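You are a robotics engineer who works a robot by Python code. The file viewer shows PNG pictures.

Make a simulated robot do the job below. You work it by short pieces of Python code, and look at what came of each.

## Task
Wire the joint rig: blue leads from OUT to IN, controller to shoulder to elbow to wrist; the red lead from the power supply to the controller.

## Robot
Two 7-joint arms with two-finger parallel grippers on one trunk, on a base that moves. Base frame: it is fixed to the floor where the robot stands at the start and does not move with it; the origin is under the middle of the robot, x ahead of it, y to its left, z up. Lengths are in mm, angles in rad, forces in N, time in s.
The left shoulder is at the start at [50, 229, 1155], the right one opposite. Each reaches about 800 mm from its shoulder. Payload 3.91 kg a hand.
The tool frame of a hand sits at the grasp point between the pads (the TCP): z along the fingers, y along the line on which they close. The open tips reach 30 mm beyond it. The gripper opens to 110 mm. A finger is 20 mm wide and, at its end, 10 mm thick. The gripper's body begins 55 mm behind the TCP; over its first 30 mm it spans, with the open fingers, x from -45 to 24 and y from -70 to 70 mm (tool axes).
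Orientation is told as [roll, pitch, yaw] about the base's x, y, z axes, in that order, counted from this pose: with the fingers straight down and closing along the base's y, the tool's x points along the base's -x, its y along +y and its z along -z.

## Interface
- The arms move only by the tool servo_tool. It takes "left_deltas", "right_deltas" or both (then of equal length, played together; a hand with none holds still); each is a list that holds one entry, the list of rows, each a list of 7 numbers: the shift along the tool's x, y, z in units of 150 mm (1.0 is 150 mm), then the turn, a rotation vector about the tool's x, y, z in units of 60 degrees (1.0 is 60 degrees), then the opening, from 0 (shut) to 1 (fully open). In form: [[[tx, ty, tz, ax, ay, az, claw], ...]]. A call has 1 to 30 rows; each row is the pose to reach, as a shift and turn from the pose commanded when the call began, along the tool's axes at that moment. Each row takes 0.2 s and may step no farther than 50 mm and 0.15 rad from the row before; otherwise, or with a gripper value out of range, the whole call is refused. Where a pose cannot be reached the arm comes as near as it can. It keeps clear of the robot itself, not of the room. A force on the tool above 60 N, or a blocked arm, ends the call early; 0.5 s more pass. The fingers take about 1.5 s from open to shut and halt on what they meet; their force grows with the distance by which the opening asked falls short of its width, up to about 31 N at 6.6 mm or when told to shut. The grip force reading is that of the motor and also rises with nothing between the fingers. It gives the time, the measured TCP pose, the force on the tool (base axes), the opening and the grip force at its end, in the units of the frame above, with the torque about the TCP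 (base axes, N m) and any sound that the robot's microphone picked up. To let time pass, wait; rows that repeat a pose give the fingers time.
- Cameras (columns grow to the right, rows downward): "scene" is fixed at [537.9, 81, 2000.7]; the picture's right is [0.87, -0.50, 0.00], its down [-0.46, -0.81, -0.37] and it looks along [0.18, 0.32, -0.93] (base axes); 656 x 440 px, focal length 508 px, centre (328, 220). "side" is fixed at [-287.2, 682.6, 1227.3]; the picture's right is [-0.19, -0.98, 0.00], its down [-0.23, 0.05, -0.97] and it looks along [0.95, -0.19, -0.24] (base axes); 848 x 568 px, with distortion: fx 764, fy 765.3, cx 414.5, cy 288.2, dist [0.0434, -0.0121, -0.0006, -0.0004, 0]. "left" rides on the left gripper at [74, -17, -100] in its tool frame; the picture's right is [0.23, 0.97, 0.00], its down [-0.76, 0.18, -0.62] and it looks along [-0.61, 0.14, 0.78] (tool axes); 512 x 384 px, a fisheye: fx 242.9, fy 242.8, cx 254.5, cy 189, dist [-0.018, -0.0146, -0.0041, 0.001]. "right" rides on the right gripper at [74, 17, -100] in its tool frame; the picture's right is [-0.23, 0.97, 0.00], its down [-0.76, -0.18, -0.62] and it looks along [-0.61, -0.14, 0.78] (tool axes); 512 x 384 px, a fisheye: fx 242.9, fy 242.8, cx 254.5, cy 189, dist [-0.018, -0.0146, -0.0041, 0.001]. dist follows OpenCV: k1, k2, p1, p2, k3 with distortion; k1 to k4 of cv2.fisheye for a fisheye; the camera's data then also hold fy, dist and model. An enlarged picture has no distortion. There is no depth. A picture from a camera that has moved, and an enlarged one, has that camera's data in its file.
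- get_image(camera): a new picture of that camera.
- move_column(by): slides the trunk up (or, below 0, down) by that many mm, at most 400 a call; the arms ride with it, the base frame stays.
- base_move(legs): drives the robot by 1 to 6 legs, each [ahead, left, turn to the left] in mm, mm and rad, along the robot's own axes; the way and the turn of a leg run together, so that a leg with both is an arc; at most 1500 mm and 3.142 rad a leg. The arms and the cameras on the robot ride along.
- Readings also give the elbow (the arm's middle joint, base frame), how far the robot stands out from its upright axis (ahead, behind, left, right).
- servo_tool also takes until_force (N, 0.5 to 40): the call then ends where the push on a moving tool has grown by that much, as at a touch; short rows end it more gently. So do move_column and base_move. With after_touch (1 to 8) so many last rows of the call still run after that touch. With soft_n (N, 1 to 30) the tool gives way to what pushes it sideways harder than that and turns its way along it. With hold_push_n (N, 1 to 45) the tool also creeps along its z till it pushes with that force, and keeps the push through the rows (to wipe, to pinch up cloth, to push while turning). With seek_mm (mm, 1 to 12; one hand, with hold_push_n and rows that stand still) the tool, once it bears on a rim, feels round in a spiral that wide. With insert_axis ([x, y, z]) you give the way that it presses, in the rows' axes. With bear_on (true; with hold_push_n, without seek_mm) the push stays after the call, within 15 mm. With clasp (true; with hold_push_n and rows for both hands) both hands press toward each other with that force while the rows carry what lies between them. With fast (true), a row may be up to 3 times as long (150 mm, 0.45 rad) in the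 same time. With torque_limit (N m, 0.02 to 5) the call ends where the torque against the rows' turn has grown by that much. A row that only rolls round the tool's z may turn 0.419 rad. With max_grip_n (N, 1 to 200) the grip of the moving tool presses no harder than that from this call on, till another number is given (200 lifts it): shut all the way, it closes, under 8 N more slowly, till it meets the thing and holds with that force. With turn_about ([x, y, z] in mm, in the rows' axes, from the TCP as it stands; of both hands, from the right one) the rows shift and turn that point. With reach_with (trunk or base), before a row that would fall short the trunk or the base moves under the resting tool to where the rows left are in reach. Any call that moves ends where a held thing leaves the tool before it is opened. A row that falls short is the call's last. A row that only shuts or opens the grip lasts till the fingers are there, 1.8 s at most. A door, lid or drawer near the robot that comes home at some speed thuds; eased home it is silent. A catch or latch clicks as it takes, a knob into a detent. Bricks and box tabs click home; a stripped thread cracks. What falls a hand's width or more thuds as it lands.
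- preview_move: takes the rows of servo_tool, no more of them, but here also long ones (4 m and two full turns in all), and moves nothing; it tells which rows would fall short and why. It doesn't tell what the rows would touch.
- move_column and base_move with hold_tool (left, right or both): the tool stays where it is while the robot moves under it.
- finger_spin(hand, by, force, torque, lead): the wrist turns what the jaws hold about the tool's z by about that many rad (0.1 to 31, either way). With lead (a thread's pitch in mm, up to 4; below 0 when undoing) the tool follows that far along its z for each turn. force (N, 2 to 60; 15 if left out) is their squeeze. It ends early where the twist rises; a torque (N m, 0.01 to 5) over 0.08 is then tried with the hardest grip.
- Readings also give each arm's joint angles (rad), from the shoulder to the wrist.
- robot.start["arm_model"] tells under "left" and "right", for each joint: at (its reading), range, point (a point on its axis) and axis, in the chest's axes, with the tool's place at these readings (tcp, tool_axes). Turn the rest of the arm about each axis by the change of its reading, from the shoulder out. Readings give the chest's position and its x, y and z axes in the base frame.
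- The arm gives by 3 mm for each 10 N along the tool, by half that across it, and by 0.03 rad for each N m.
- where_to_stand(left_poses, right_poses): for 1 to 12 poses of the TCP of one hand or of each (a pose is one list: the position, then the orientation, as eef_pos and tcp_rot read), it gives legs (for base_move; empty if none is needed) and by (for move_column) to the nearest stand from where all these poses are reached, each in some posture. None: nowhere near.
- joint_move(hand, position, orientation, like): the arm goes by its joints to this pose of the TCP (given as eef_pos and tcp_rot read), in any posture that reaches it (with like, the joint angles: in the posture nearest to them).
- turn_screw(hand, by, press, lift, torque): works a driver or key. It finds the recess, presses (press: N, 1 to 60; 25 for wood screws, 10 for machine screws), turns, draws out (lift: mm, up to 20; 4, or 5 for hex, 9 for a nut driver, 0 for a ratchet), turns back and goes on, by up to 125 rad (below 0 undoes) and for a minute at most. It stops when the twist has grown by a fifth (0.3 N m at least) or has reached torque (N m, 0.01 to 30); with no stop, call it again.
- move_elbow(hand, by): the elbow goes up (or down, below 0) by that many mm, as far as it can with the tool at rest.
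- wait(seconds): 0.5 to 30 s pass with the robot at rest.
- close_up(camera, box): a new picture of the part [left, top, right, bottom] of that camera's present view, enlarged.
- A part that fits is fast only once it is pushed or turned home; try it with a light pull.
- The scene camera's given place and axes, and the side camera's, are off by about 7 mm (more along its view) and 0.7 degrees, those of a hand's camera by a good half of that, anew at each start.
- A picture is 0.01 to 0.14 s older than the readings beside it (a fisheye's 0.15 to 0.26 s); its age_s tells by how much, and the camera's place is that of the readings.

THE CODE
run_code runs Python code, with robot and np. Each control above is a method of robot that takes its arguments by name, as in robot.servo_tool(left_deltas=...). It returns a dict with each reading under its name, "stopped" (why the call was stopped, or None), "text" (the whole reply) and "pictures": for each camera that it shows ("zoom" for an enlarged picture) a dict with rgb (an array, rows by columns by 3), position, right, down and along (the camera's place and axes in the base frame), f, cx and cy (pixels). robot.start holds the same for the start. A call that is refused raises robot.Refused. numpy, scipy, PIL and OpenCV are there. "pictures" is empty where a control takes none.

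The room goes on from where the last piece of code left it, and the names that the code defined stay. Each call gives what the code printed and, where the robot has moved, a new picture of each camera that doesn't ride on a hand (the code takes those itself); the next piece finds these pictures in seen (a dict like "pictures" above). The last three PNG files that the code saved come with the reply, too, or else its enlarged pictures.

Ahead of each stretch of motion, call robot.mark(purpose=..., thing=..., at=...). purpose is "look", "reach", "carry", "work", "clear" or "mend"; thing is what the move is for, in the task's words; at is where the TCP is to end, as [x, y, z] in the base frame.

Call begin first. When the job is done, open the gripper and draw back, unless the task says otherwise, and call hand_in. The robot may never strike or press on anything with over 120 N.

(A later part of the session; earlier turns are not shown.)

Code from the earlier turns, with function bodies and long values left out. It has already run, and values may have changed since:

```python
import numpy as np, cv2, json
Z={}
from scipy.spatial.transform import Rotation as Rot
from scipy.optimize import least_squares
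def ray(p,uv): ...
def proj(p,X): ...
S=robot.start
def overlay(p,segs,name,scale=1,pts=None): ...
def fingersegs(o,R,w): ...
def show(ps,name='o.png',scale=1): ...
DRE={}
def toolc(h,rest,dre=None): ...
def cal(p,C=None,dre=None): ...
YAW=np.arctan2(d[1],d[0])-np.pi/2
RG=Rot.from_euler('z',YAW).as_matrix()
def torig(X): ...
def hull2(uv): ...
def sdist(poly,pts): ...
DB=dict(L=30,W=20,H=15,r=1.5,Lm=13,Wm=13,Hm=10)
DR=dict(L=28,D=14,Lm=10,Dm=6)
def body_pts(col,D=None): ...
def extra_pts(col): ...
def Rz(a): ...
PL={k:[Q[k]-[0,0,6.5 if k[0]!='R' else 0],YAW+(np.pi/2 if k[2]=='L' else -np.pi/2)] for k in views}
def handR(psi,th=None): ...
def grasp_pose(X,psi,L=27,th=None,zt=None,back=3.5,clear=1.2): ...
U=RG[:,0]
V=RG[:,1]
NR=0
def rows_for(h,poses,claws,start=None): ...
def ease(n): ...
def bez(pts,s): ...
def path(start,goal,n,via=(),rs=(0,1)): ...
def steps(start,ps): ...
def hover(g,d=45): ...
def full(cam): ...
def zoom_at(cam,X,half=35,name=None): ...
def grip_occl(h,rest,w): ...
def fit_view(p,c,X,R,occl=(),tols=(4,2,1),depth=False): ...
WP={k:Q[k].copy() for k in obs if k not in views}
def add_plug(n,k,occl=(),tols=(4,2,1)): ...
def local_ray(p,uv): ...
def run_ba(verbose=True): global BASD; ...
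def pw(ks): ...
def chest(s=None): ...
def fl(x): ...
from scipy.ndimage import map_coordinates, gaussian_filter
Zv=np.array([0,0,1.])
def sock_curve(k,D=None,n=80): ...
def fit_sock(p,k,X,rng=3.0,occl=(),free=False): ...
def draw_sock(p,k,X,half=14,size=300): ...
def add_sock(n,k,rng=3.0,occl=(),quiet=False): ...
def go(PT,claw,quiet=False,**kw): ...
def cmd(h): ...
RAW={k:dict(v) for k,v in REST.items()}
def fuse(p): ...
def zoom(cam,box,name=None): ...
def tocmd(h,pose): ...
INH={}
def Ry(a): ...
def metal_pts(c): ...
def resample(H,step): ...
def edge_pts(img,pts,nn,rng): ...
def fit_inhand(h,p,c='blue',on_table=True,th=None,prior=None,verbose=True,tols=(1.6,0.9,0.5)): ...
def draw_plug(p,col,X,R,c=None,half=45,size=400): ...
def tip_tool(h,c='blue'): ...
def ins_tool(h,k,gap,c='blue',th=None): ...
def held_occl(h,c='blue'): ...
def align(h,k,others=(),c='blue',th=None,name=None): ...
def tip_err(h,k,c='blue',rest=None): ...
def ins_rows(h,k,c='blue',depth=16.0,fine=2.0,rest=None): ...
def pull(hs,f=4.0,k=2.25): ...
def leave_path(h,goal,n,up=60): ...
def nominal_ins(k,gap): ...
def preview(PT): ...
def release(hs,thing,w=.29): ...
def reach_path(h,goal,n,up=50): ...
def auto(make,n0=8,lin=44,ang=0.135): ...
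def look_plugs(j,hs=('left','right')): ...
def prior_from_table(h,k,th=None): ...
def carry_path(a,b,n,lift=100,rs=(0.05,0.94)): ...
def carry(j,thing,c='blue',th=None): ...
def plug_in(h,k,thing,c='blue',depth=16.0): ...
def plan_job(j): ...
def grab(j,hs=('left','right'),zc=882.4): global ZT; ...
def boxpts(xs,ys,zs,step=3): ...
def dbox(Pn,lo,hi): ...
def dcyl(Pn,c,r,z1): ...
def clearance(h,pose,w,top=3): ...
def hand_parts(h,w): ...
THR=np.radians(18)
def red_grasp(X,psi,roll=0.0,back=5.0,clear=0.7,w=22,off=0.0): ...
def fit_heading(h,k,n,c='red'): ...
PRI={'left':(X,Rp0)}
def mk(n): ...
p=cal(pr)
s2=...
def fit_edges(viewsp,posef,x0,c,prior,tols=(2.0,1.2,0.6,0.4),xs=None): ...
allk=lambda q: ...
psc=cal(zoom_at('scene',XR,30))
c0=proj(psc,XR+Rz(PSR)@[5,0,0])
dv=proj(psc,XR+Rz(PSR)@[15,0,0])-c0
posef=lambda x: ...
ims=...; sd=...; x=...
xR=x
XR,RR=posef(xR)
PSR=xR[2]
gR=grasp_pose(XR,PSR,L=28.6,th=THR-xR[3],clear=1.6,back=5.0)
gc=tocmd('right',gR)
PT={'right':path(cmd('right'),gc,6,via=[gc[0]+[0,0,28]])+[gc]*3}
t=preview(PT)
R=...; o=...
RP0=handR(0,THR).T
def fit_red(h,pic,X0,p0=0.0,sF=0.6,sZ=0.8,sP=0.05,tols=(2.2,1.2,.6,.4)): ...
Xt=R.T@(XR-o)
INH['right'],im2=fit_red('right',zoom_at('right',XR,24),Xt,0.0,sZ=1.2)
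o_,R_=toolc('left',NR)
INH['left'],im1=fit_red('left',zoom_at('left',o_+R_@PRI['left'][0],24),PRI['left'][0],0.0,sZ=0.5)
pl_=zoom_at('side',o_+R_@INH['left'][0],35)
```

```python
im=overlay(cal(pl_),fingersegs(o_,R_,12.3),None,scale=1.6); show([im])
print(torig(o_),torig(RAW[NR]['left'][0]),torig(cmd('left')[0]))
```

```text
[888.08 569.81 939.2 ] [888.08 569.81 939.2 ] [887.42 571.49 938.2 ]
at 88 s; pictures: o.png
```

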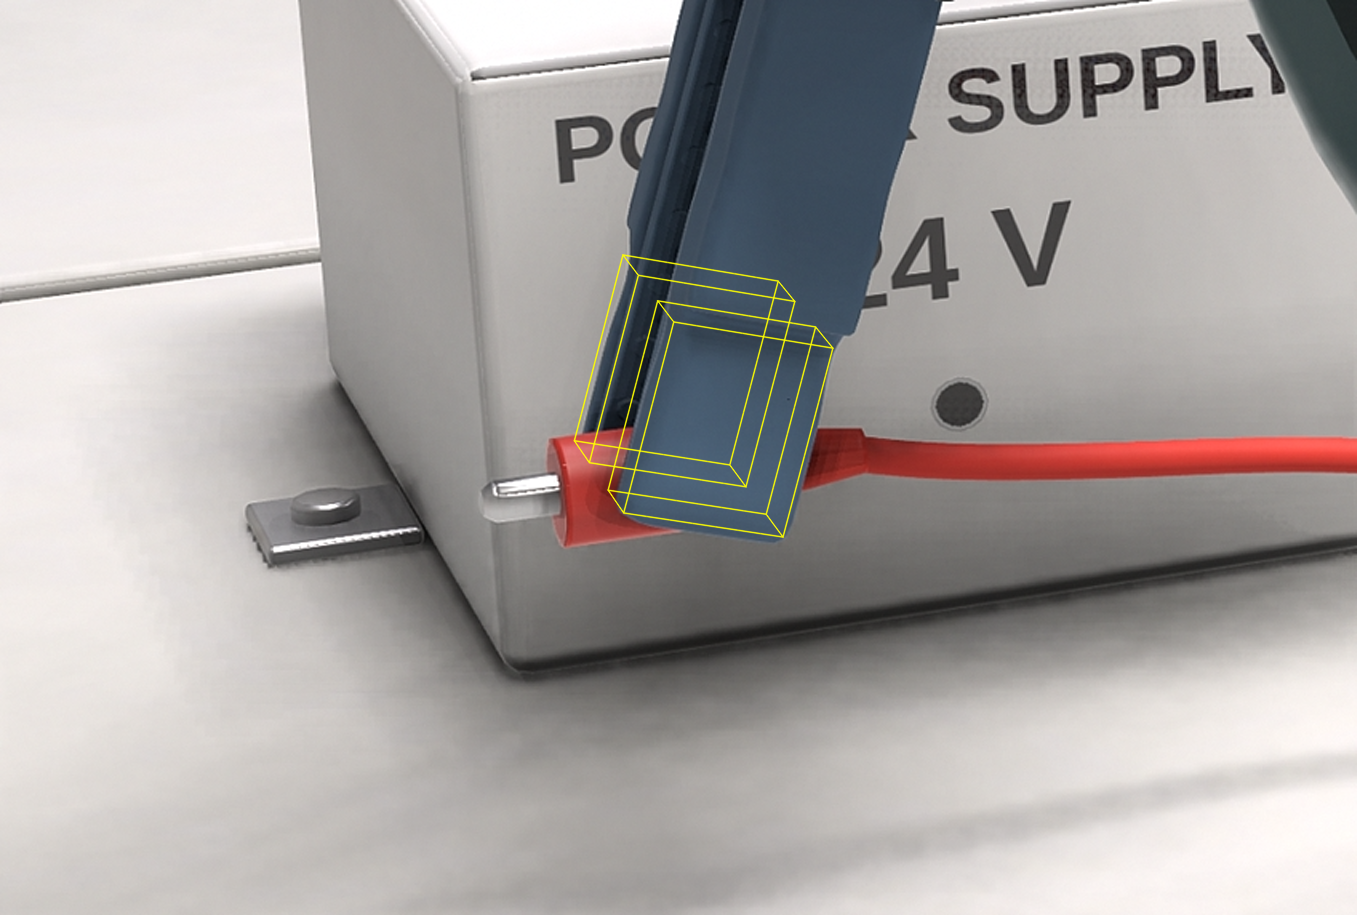

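```python
from scipy.spatial import cKDTree
INH['left']=(RP0@np.array([10.2,-0.2,-25.5]),RP0@Ry(np.radians(0.5)))
INH['right']=(RP0@np.array([8.2,0.2,-23.0]),RP0)
PRI=dict(INH)
GI={h:ins_tool(h,k,18,'red',THR) for h,k in(('left','ps'),('right','c24'))}
def mk(n):
    a,b=cmd('left'),cmd('right')
    return {'left':path(a,(GI['left'][0]+[0,0,.5],GI['left'][1]),n,via=[a[0]+[0,0,5]-V*10,GI['left'][0]-U*45+[0,0,25]],rs=(0.08,0.92)),
            'right':path(b,(GI['right'][0]+[0,0,.5],GI['right'][1]),n,via=[b[0]+[0,0,110],GI['right'][0]-U*55+[0,0,55]],rs=(0.08,0.92))}
PT=auto(mk); print(len(PT['left']),preview(PT))
HP={h:np.concatenate(list(hand_parts(h,12.5).values())) for h in PT}
for pl,pr_ in list(zip(PT['left'],PT['right']))[::2]+[(PT['left'][-1],PT['right'][-1])]:
    d=cKDTree(pl[0]+HP['left']@pl[1].T).query((pr_[0]+HP['right']@pr_[1].T)[::3])[0].min()
    print(torig(pl[0]),torig(pr_[0]),'hands',round(d),clearance('left',pl,12.5,1),clearance('right',pr_,12.5,1))
```

```text
19 every row is in reach
[887.44 570.73 938.53] [921.56 173.6  888.86] hands 153 [(68.9, 'body', 'ps')] [(23.7, 'body', 'elb')]
[887.88 567.69 939.2 ] [920.92 178.28 909.84] hands 142 [(70.1, 'body', 'ps')] [(35.7, 'body', 'ctl')]
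[889.46 562.16 939.22] [919.2  192.84 931.78] hands 122 [(76.1, 'body', 'ps')] [(51.6, 'fing', 'ein')]
[892.94 554.17 937.88] [916.81 219.35 947.9 ] hands 96 [(77.9, 'body', 'ps')] [(36.9, 'fing', 'cout')]
[898.89 544.71 934.77] [915.2  254.81 954.52] hands 74 [(75.8, 'fing', 'ps')] [(34.7, 'fing', 'cout')]
[907.47 535.38 929.9 ] [916.29 292.28 951.34] hands 61 [(67.1, 'fing', 'ps')] [(34.1, 'fing', 'cout')]
[918.19 527.83 923.74] [921.46 323.94 940.81] hands 43 [(57.9, 'fing', 'ps')] [(38.6, 'fing', 'cout')]
[929.84 523.05 917.11] [930.54 344.53 926.84] hands 40 [(48.7, 'fing', 'ps')] [(48.6, 'fing', 'ctl')]
[940.52 520.98 911.15] [941.33 353.61 913.57] hands 44 [(39.9, 'fing', 'ps')] [(39.2, 'fing', 'ctl')]
[947.92 520.59 907.09] [949.95 355.31 904.49] hands 41 [(32.5, 'fing', 'ps')] [(30.6, 'fing', 'ctl')]
[947.92 520.59 907.09] [949.95 355.31 904.49] hands 41 [(32.5, 'fing', 'ps')] [(30.6, 'fing', 'ctl')]
at 88 s; pictures: scene, side
```

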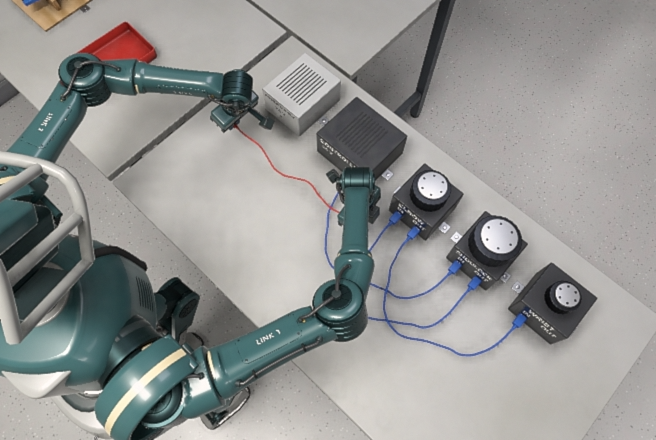

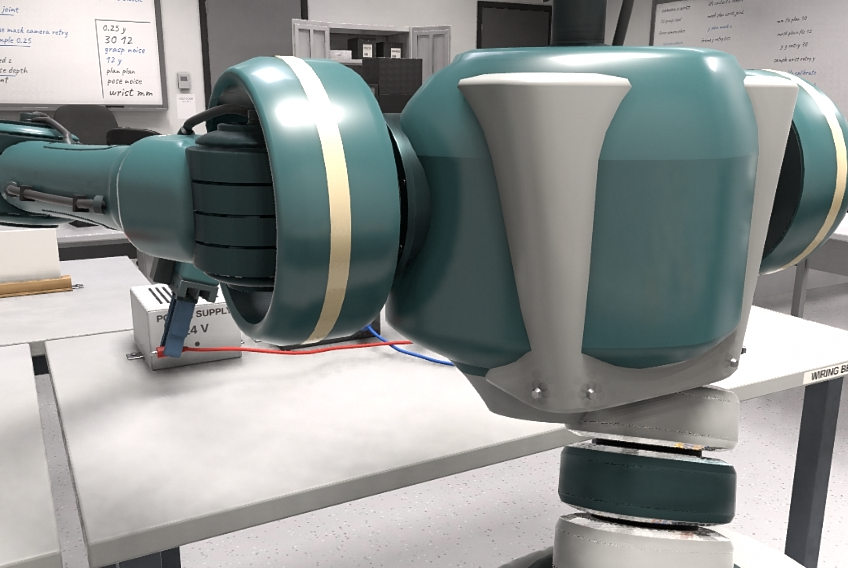

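```python
robot.mark(purpose='carry',thing='red lead (power supply to controller)',at=fl(GI['left'][0]))
r=go(PT,0); RA=NR
for h,k in(('left','ps'),('right','c24')):
    zoom_at(h,WP[k]-U*22,26,f'{NR}{h}{k}')
zoom_at('left',WP['c24']-U*15,30,f'{NR}leftc24'); zoom_at('right',WP['ps']-U*15,30,f'{NR}rightps')
show([Z[f'{NR}leftps'],Z[f'{NR}rightc24']],'o.png',scale=1.4); show([Z[f'{NR}leftc24'],Z[f'{NR}rightps']],'o2.png',scale=1.4)
```

```text
t 92.2 stopped: None
left rig [949.97 518.22 906.8 ] deg [ -0.11 -18.11   0.2 ] F [ 1.42  0.2  -0.8 ] T [-0.02  0.03 -0.02] w 12.3 30.3 q [ 1.52  0.47 -1.74  1.3  -1.81  1.17 -2.24]
right rig [949.49 355.45 905.5 ] deg [  0.06 -17.99  -0.09] F [-0.07  0.12 -0.6 ] T [0.02 0.02 0.  ] w 12.5 30.8 q [ 1.59  0.09 -1.9   1.05 -1.66  1.12 -2.1 ]
   left joints allow a turn about the tool's z of [0.698, -5.411]
   right joints allow a turn about the tool's z of [5.061, -0.873]
at 92 s; pictures: scene, side, o.png, o2.png
```

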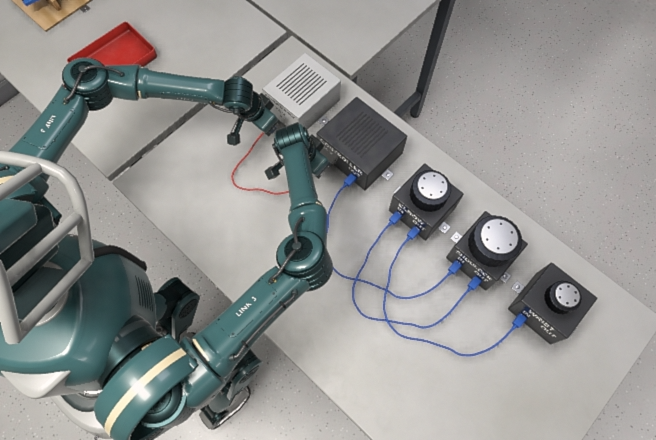

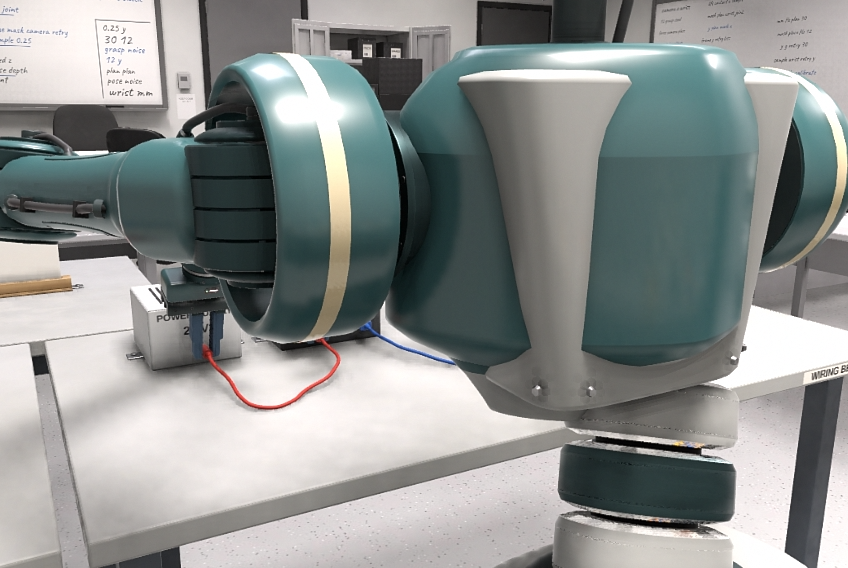

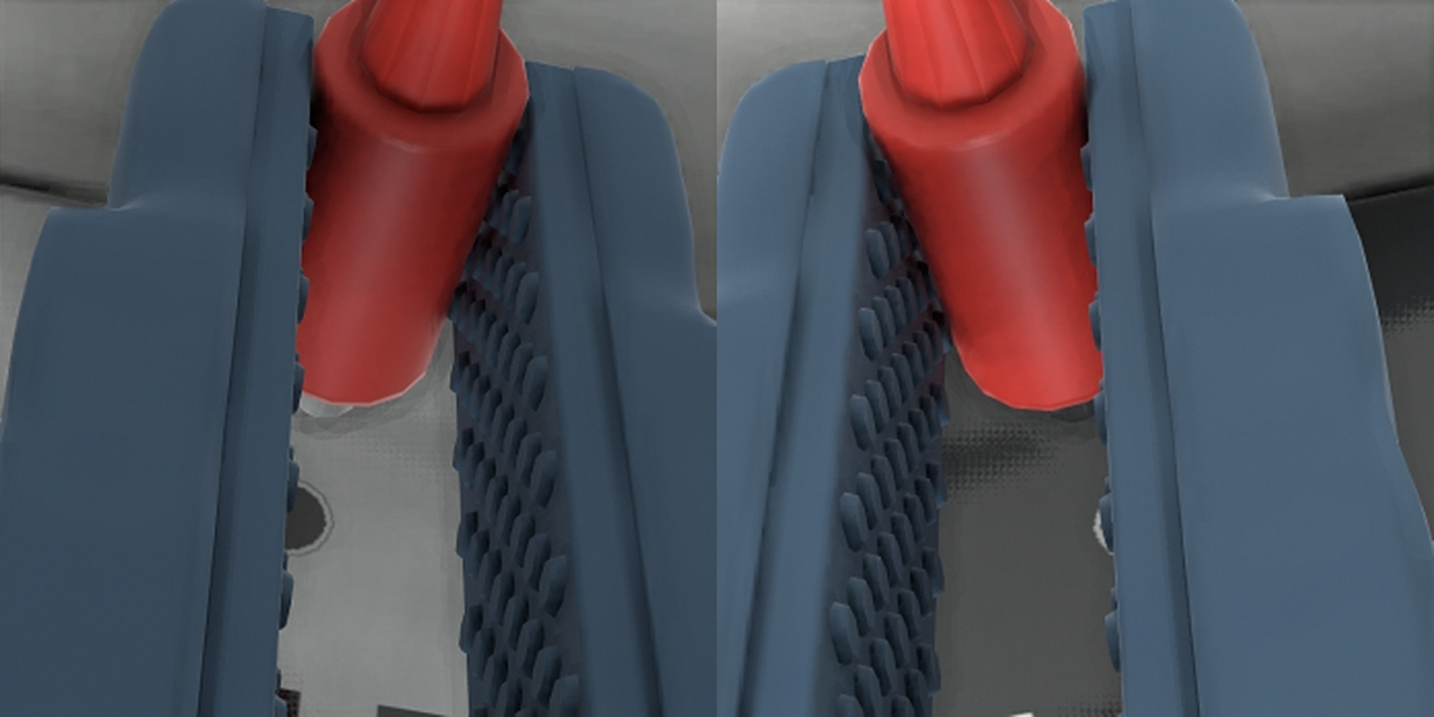

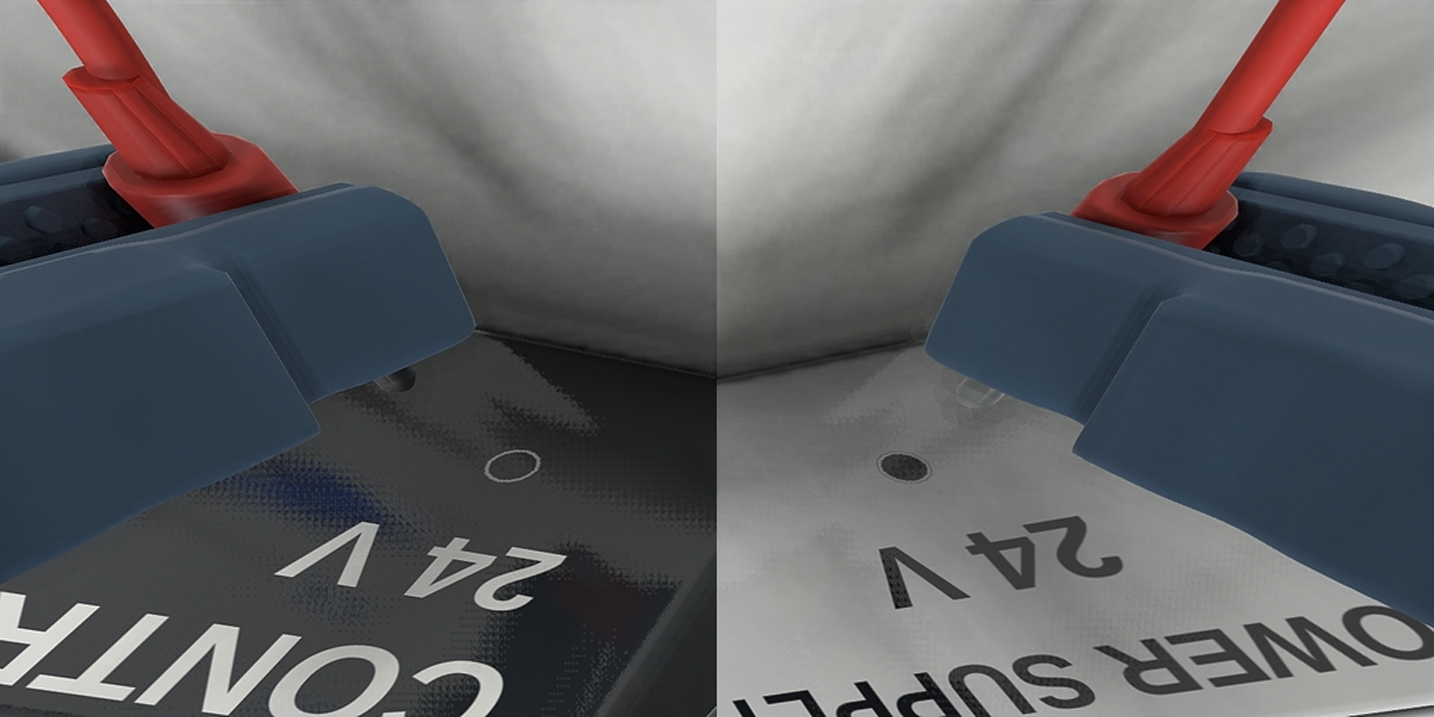

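```python
def fin_occl(h):
    o,R=toolc(h,NR); w=S[h+'_grip_width']
    return [o+np.array([[a,b,z] for a in(-10,10) for b in(s*(w/2+.3),s*(w/2+11)) for z in(-55,30)])@R.T for s in(-1,1)]
ims=[add_sock(f'{NR}leftps','ps',occl=fin_occl('left')),add_sock(f'{NR}leftc24','c24'),add_sock(f'{NR}rightps','ps')]
run_ba(False)
ims.append(draw_sock(cal(Z[f'{NR}rightc24']),'c24',WP['c24']))
zoom_at('right',WP['cout']-U*14,30,f'{NR}rightcout')
ims2=[]
for h,k,oth in(('left','ps','right'),('right','c24','left')):
    o,R=toolc(h,NR); X,Rr=o+R@INH[h][0],R@INH[h][1]
    a=zoom_at(h,X,24,f'{NR}{h}own'); b=zoom_at(oth,X+U*12,22,f'{NR}{oth}other')
    ims2+=[draw_plug(cal(a),'red',X,Rr,half=22,size=450),draw_plug(cal(b),'red',X,Rr,half=42,size=450)]
    print(h,tip_err(h,k,'red'),DRE[NR,h],'true-cmd',torig(o-cmd(h)[0]))
show(ims,'o2.png'); show(ims2)
show([Z[f'{NR}rightother'],Z[f'{NR}leftother']],'o3.png',scale=1.6)
```

```text
32leftps ps shift [ 0.   -1.85  0.31] score 6.0 0.5
32leftc24 c24 shift [0.   0.25 0.39] score 5.0 1.0
32rightps ps shift [ 0.   -2.61  0.57] score 5.0 1.0
ba rms 0.79 worst [('3side', 'tool', np.float64(3.2)), ('3side', 'tool', np.float64(2.9)), ('3rightC_R', 'tool', np.float64(2.3)), ('f_left0', 'tool', np.float64(1.6))]
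left [-17.44  -1.07   0.67] [-1.15  0.57  0.41  0.03 -0.02 -0.37] true-cmd [ 0.7  -1.98  0.33]
right [-19.39   0.21   1.57] [-0.84  0.42  0.05  0.11  0.09  0.67] true-cmd [-1.32 -0.15  1.15]
at 92 s; pictures: o2.png, o.png, o3.png
```

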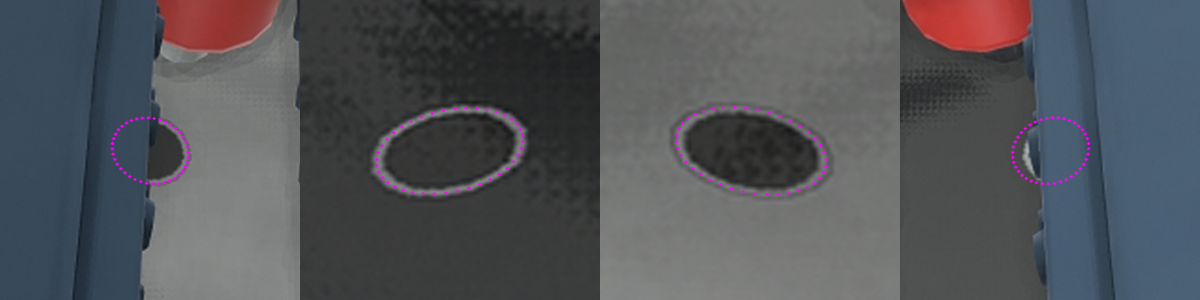

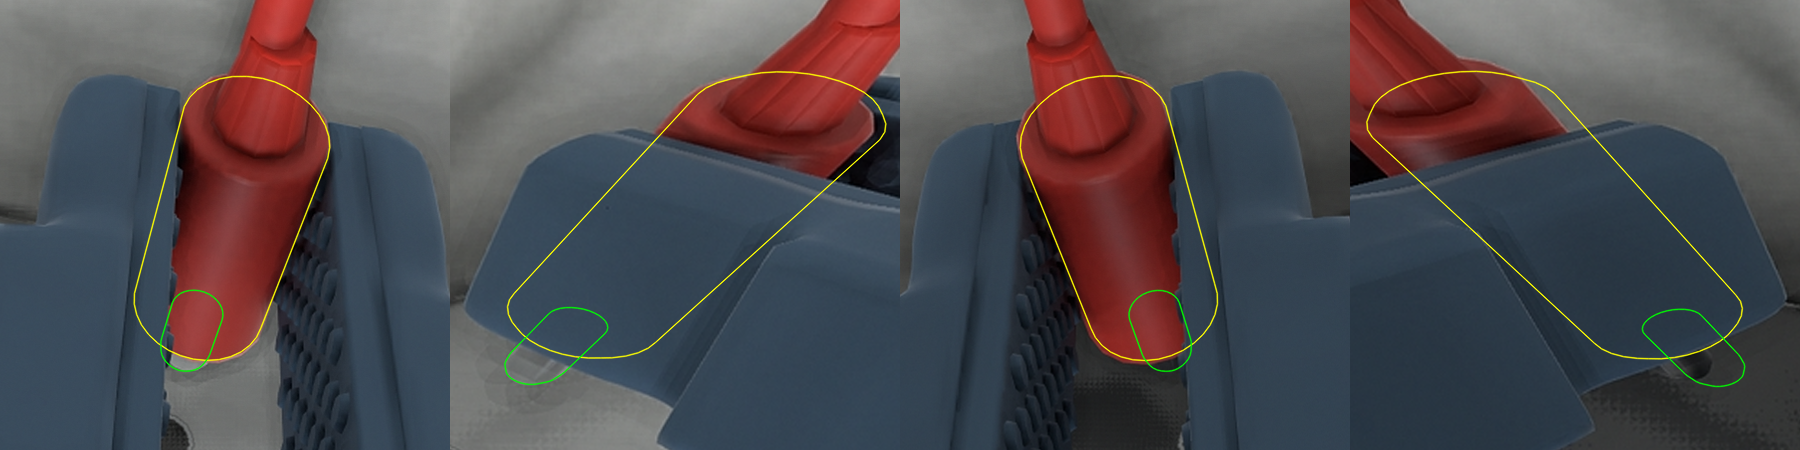

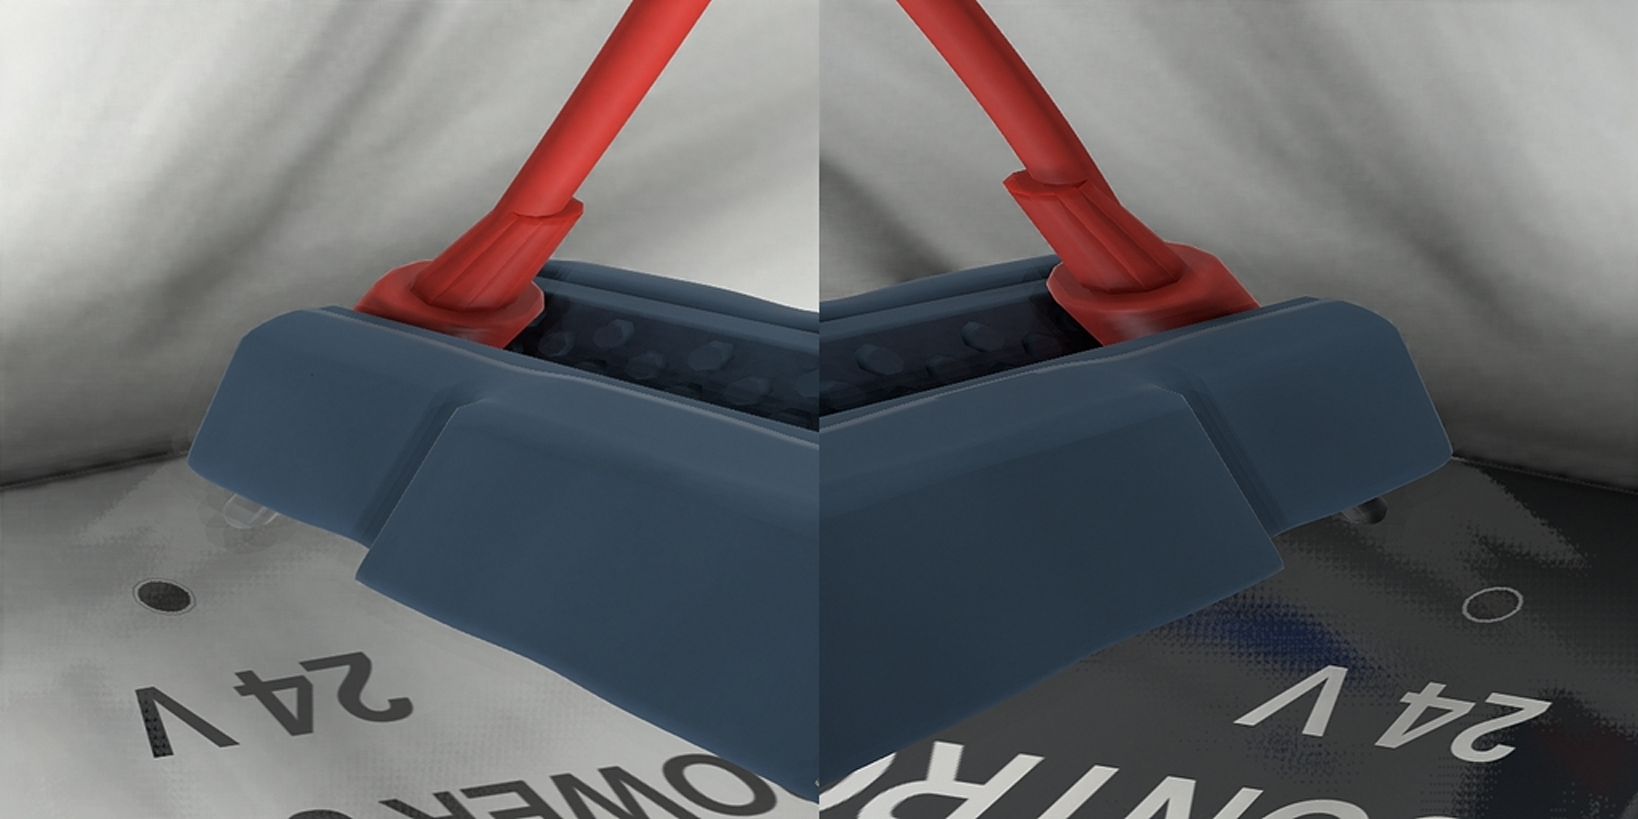

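```python
def anchored(pic,shift):
    p=cal(pic); p['position']=p['position']-shift; return p
def sock_shift(n,k,occl=(),rng=2.0):
    f=fit_sock(cal(Z[n]),k,WP[k],rng,occl); print(n,k,torig(f[0]-WP[k]),round(f[1],1),f[2]); return f[0]-WP[k],draw_sock(cal(Z[n]),k,f[0],half=8)
sh={};ims=[]
for h,k,oc in(('left','ps',fin_occl('left')),('left','c24',()),('right','ps',())):
    sh[h,k],im=sock_shift(f'{NR}{h}{k}',k,oc); ims.append(im)
# the right camera's own socket shows only as a sliver: fit the ring to its bright pixels
p=cal(zoom_at('right',WP['c24'],10,f'{NR}sliver')); uv=proj(p,WP['c24']); g=p['rgb'].min(2).astype(float)
yy,xx=np.nonzero(g>150); k=np.hypot(xx-uv[0],yy-uv[1])<45; pts=np.c_[xx,yy][k].astype(float); print(len(pts),p['f'])
Bv=np.array([V,Zv]); loc=[]
for q in pts:
    o,d=ray(p,q); X=o+d*((WP['c24']-o)@U)/(d@U); loc.append(Bv@(X-WP['c24']))
loc=np.array(loc); s=least_squares(lambda x:np.linalg.norm(loc-x,axis=1)-3.6,[0,0]); print(s.x,loc.min(0),loc.max(0))
sh['right','c24']=s.x@Bv; ims.append(draw_sock(p,'c24',WP['c24']+sh['right','c24'],half=8)); show(ims,'o2.png')
TIP={};ims=[]
for h,k,oth in(('left','ps','right'),('right','c24','left')):
    o,R=toolc(h,NR); w=S[h+'_grip_width']; X0,R0_=o+R@INH[h][0],R@INH[h][1]
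    pa,pb=anchored(Z[f'{NR}{h}own'],sh[h,k]),anchored(Z[f'{NR}{oth}other'],sh[oth,k])
    ca=cal(Z[f'{NR}{h}own']); FH=[hull2(proj(ca,E)) for E in fin_occl(h)]
    c0=proj(pa,X0-R0_[:,0]*11); dv=proj(pa,X0)-c0
    ka=lambda q:np.all([sdist(F,q)>5 for F in FH],0)|((q-c0)@dv<-12*np.linalg.norm(dv))
    fm=(pb['rgb'][...,2].astype(int)-pb['rgb'][...,0]>18).astype(np.uint8); fm=cv2.dilate(cv2.morphologyEx(fm,cv2.MORPH_OPEN,np.ones((5,5))),np.ones((7,7)))
    kb=lambda q:fm[np.clip(q[:,1].astype(int),0,fm.shape[0]-1),np.clip(q[:,0].astype(int),0,fm.shape[1]-1)]==0
    posef=lambda x:(X0+RG@x[:3],R0_@Rz(x[4])@Ry(x[3]))
    x,sd,im=fit_edges([(pa,ka),(pb,kb)],posef,np.zeros(5),'red',lambda x:np.r_[x[:3]/2,x[3]/.04,x[4]/.012],tols=(3,2,1.2,.8),xs=[1,1,1,.05,.05])
    X,Rr=posef(x); TIP[h]=torig(X+Rr[:,0]*(DR['L']/2+DR['Lm'])-WP[k]); print(h,x[:3],np.degrees(x[3:]),'tip-socket',TIP[h],'model',tip_err(h,k,'red'),'axis',torig(Rr[:,0]))
    ims+=[cv2.resize(im[0],(450,450)),draw_plug(pb,'red',X,Rr,half=42,size=450)]
show(ims)
```

```text
32leftps ps [ 0.   -0.06 -0.04] 6.3 0.3375
32leftc24 c24 [-0.    0.12  0.01] 5.1 1.0
32rightps ps [-0.   -0.12  0.04] 4.9 1.0
0 1910.0
Traceback (most recent call last):
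  File "code69", line 15, in <module>
    loc=np.array(loc); s=least_squares(lambda x:np.linalg.norm(loc-x,axis=1)-3.6,[0,0]); print(s.x,loc.min(0),loc.max(0))
                         ~~~~~~~~~~~~~^^^^^^^^^^^^^^^^^^^^^^^^^^^^^^^^^^^^^^^^^^^^^^^^^
  File "code69", line 15, in <lambda>
    loc=np.array(loc); s=least_squares(lambda x:np.linalg.norm(loc-x,axis=1)-3.6,[0,0]); print(s.x,loc.min(0),loc.max(0))
                                                               ~~~^~
ValueError: operands could not be broadcast together with shapes (0,) (2,)
at 92 s; pictures: 223_zoom.png
```

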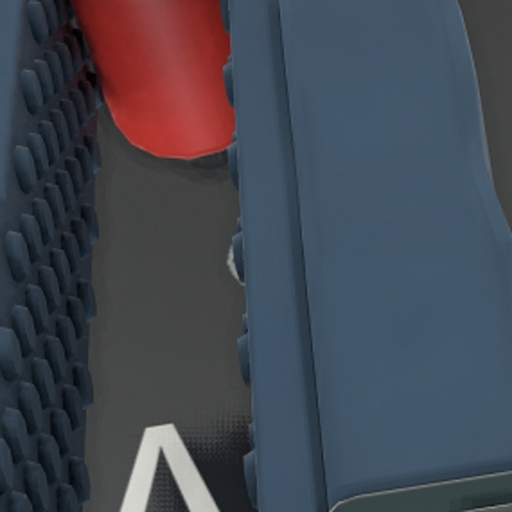

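```python
yy,xx=np.nonzero(g>100); k=np.hypot(xx-uv[0],yy-uv[1])<45; pts=np.c_[xx,yy][k].astype(float); print(len(pts))
loc=[]
for q in pts:
    o,d=ray(p,q); X=o+d*((WP['c24']-o)@U)/(d@U); loc.append(Bv@(X-WP['c24']))
loc=np.array(loc); s=least_squares(lambda x:np.linalg.norm(loc-x,axis=1)-3.6,[0,0]); print(s.x,loc.min(0),loc.max(0))
sh['right','c24']=s.x@Bv; ims.append(draw_sock(p,'c24',WP['c24']+sh['right','c24'],half=8)); show(ims,'o2.png')
TIP={};ims=[]
for h,k,oth in(('left','ps','right'),('right','c24','left')):
    o,R=toolc(h,NR); w=S[h+'_grip_width']; X0,R0_=o+R@INH[h][0],R@INH[h][1]
    pa,pb=anchored(Z[f'{NR}{h}own'],sh[h,k]),anchored(Z[f'{NR}{oth}other'],sh[oth,k])
    ca=cal(Z[f'{NR}{h}own']); FH=[hull2(proj(ca,E)) for E in fin_occl(h)]
    c0=proj(pa,X0-R0_[:,0]*11); dv=proj(pa,X0)-c0
    ka=lambda q:np.all([sdist(F,q)>5 for F in FH],0)|((q-c0)@dv<-12*np.linalg.norm(dv))
    fm=(pb['rgb'][...,2].astype(int)-pb['rgb'][...,0]>18).astype(np.uint8); fm=cv2.dilate(cv2.morphologyEx(fm,cv2.MORPH_OPEN,np.ones((5,5))),np.ones((7,7)))
    kb=lambda q:fm[np.clip(q[:,1].astype(int),0,fm.shape[0]-1),np.clip(q[:,0].astype(int),0,fm.shape[1]-1)]==0
    posef=lambda x:(X0+RG@x[:3],R0_@Rz(x[4])@Ry(x[3]))
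    x,sd,im=fit_edges([(pa,ka),(pb,kb)],posef,np.zeros(5),'red',lambda x:np.r_[x[:3]/2,x[3]/.04,x[4]/.012],tols=(3,2,1.2,.8),xs=[1,1,1,.05,.05])
    X,Rr=posef(x); TIP[h]=torig(X+Rr[:,0]*(DR['L']/2+DR['Lm'])-WP[k]); print(h,x[:3],np.degrees(x[3:]),'tip-socket',TIP[h],'model',tip_err(h,k,'red'),'axis',torig(Rr[:,0]))
    ims+=[cv2.resize(im[0],(450,450)),draw_plug(pb,'red',X,Rr,half=42,size=450)]
show(ims)
```

```text
149
[1.31 0.25] [-2.6  -1.31] [-1.31  3.01]
left [ 0.51  0.29 -0.59] [-0.79  0.47] tip-socket [-16.94  -0.59   0.41] model [-17.44  -1.07   0.67] axis [1.   0.01 0.01]
right [ 1.53 -2.2  -1.97] [ 0.49 -1.36] tip-socket [-17.86  -2.54  -0.6 ] model [-19.39   0.21   1.57] axis [ 1.   -0.03 -0.01]
at 92 s; pictures: o2.png, o.png
```

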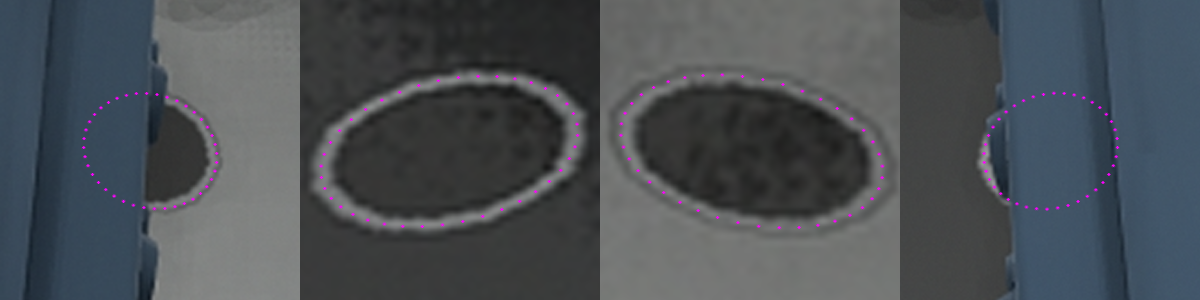

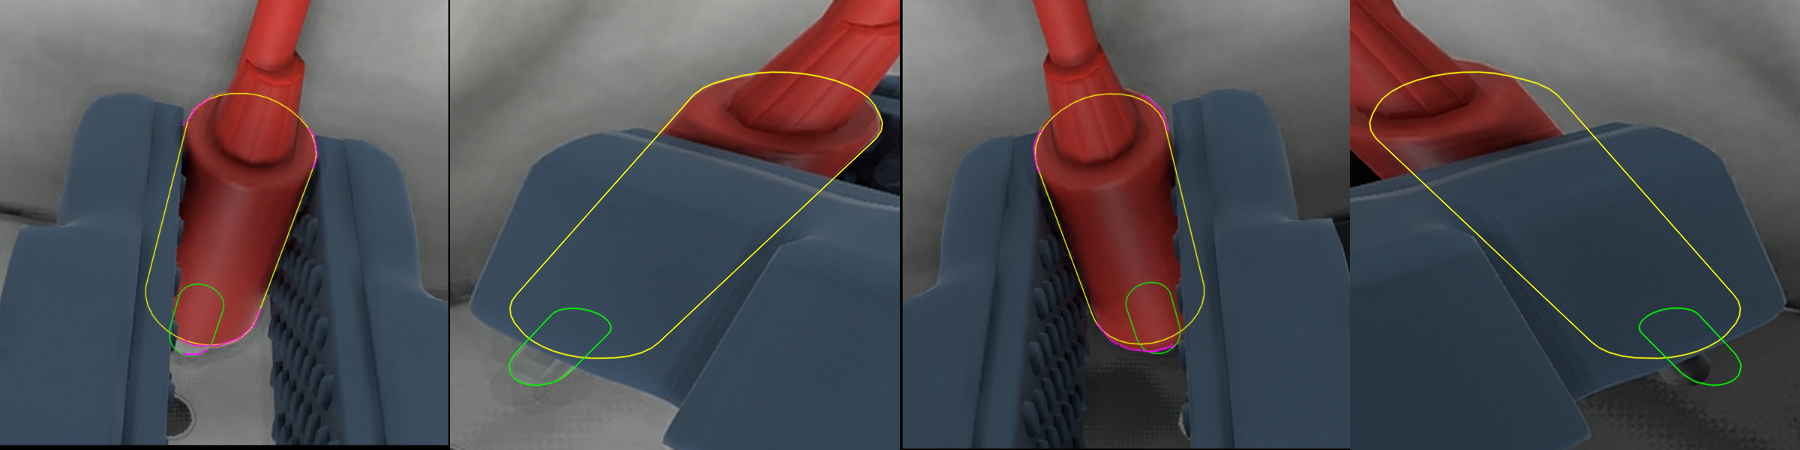

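```python
inh,im0=fit_red('right',Z[f'{NR}rightown'],PRI['right'][0],0.0,sF=.3,sZ=.3,tols=(1,.6,.4))
o,R=toolc('right',NR); X0,Rr=o+R@inh[0]-sh['right','c24'],R@inh[1]; pa=anchored(Z[f'{NR}rightown'],sh['right','c24']); d=X0-pa['position']; d/=np.linalg.norm(d)
pb=anchored(Z[f'{NR}leftother'],sh['left','c24'])
ims=[cv2.resize(im0,(450,450))]
for t in(-3,-1.5,0):
    X=X0+d*t; print(t,torig(X+Rr[:,0]*(DR['L']/2+DR['Lm'])-WP['c24']))
    q=dict(pb); q['rgb']=(255*(pb['rgb']/255.)**0.6).astype(np.uint8)
    ims.append(draw_plug(q,'red',X,Rr,half=52,size=600))
show(ims)
```

```text
right d [-0.02 -0.28 -0.01] pitch,yaw [-3.41  0.37] level-frame centre [  8.18  -0.08 -23.01] tip [ 31.64   0.07 -21.61] sd [0.21 0.06 0.19 0.01 0.  ]
-3 [-21.7   -0.87   4.66]
-1.5 [-20.58  -1.04   3.69]
0 [-19.45  -1.22   2.71]
at 92 s; pictures: none, as the robot has not moved
```

View /workdir/runs/start0/o.png

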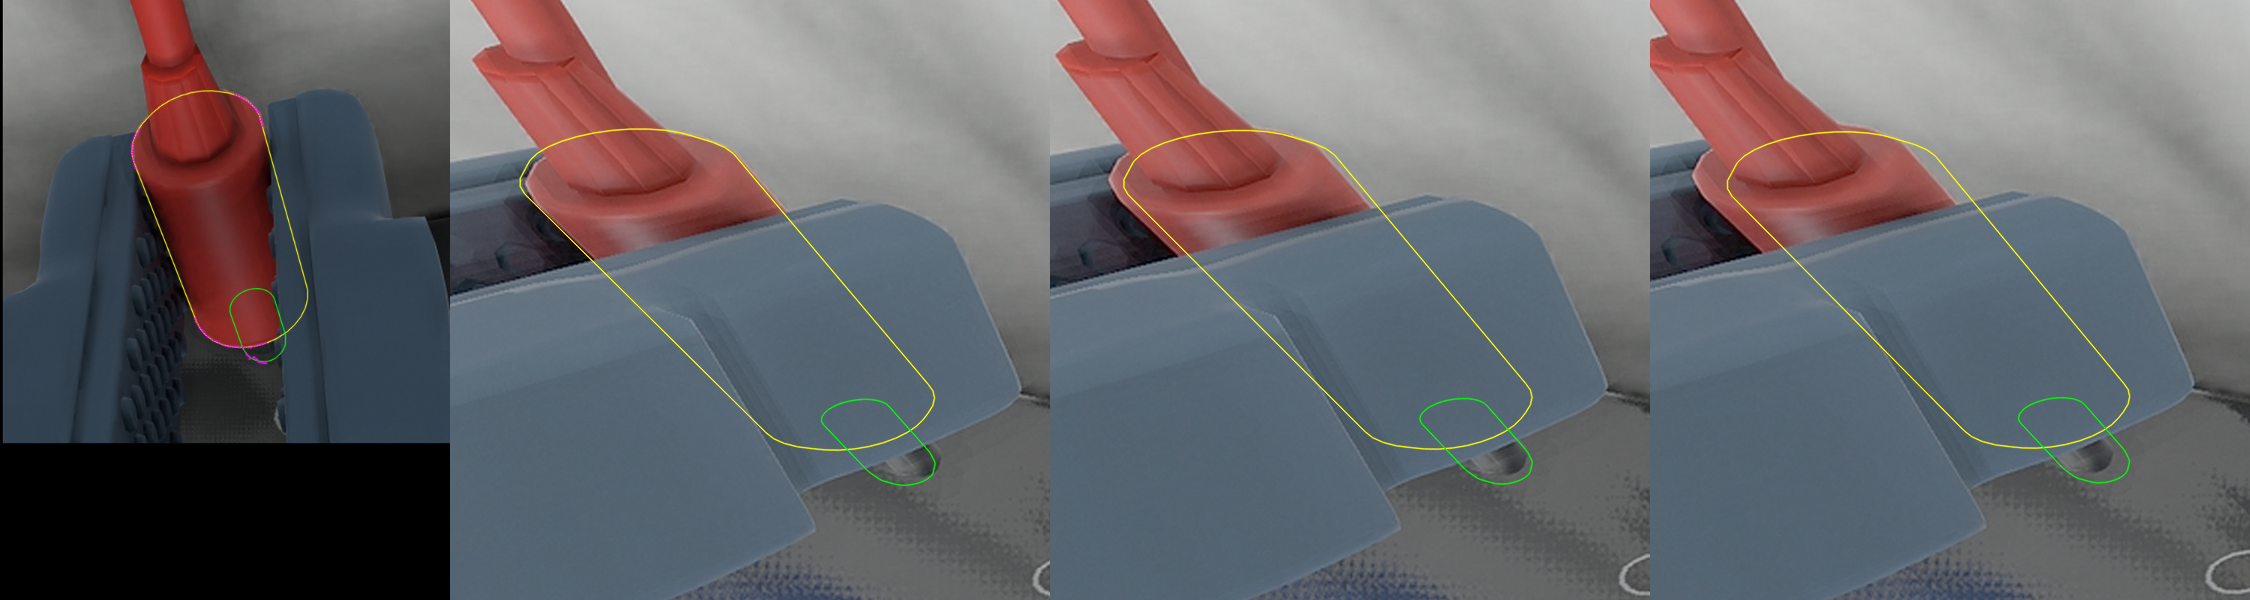

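```python
h,k,oth='right','c24','left'
X0=X0+d*-2.5; R0_=R@RP0@Ry(np.radians(-0.7))
c0=proj(pa,X0-R0_[:,0]*11); dv=proj(pa,X0)-c0
ka=lambda q:np.all([sdist(F,q+ (proj(ca,X0+sh[h,k])-proj(pa,X0)))>5 for F in FH],0)|((q-c0)@dv<-12*np.linalg.norm(dv))
posef=lambda x:(X0+RG@x[:3],R0_@Rz(x[4])@Ry(x[3]))
x,sd,im=fit_edges([(pa,ka),(pb,kb)],posef,np.zeros(5),'red',lambda x:np.r_[x[:3]/2,x[3]/.04,x[4]/.008],tols=(.7,.5,.4),xs=[1,1,1,.05,.05])
X,Rr=posef(x); TIP[h]=torig(X+Rr[:,0]*(DR['L']/2+DR['Lm'])-WP[k]); print(x[:3],np.degrees(x[3:]),'tip-socket',TIP[h],'axis',torig(Rr[:,0])*100)
show([im[0],draw_plug(q,'red',X,Rr,half=52,size=600)],'o4.png')
```

```text
[ 0.3  -0.17 -0.31] [ 0.41 -0.82] tip-socket [-20.99  -1.58   2.75] axis [99.99 -1.58  0.55]
at 92 s; pictures: o4.png
```

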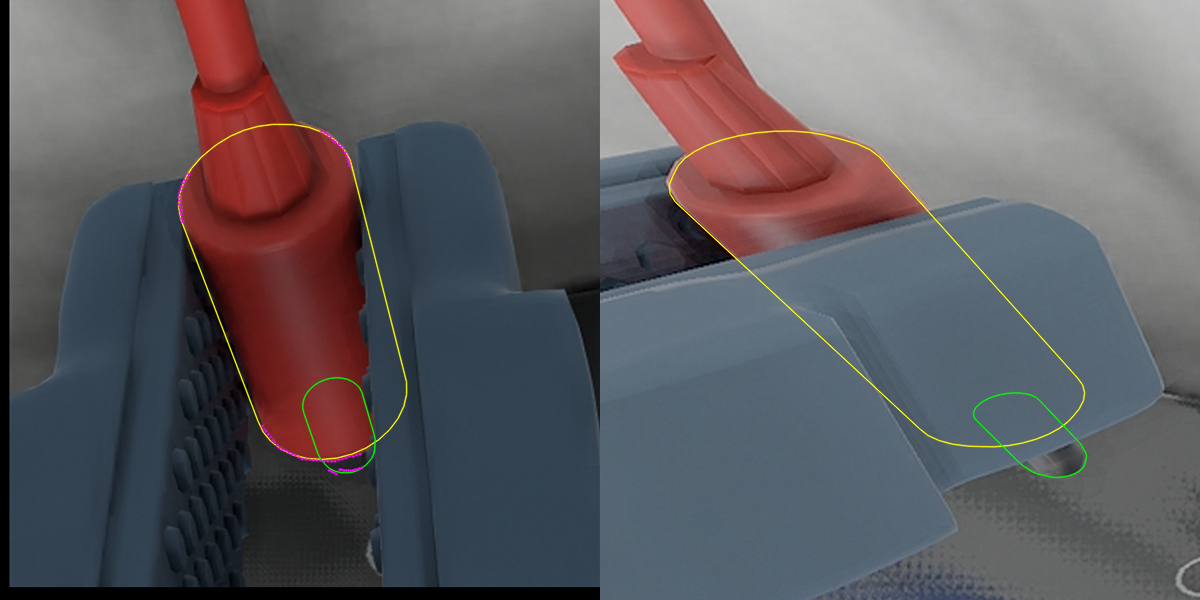

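```python
TIP['right']=np.array([-21.0,-1.3,2.8])
def ins_rows2(h,e,depth,fine=1.7):
    o,R=cmd(h); base=o-RG@e; n=int(round((depth+2)/fine))
    ds=list(np.linspace(e[0],-2,5)[1:])+list(np.linspace(-2,depth,n+1)[1:])
    return [(base+U*d+max(0,1-(i+1)/2)*(RG@np.array([0,e[1],e[2]])),R) for i,d in enumerate(ds)]
ps=ins_rows2('left',TIP['left'],11.3)
robot.mark(purpose='work',thing='red lead into the power supply',at=fl(ps[-1][0]-U*3))
r=go({'left':ps},0,until_force=16)
show([zoom_at('left',WP['ps']-U*12,28),zoom_at('right',WP['ps']-U*12,25),zoom_at('side',WP['ps']-U*12,40)],'o.png')
```

```text
t 94.9 stopped: None
left rig [973.98 520.55 906.8 ] deg [  0.06 -17.53   0.31] F [-11.     1.98   3.8 ] T [0.02 0.21 0.07] w 12.3 30.6 q [ 1.51  0.4  -1.72  1.13 -1.77  1.17 -2.34]
right rig [947.07 355.04 906.3 ] deg [  0.06 -18.05   0.02] F [0.65 0.43 0.1 ] T [ 0.03  0.01 -0.01] w 12.5 30.6 q [ 1.59  0.09 -1.91  1.06 -1.66  1.12 -2.1 ]
   left joints allow a turn about the tool's z of [0.524, -5.411]
at 95 s; pictures: scene, side, o.png
```

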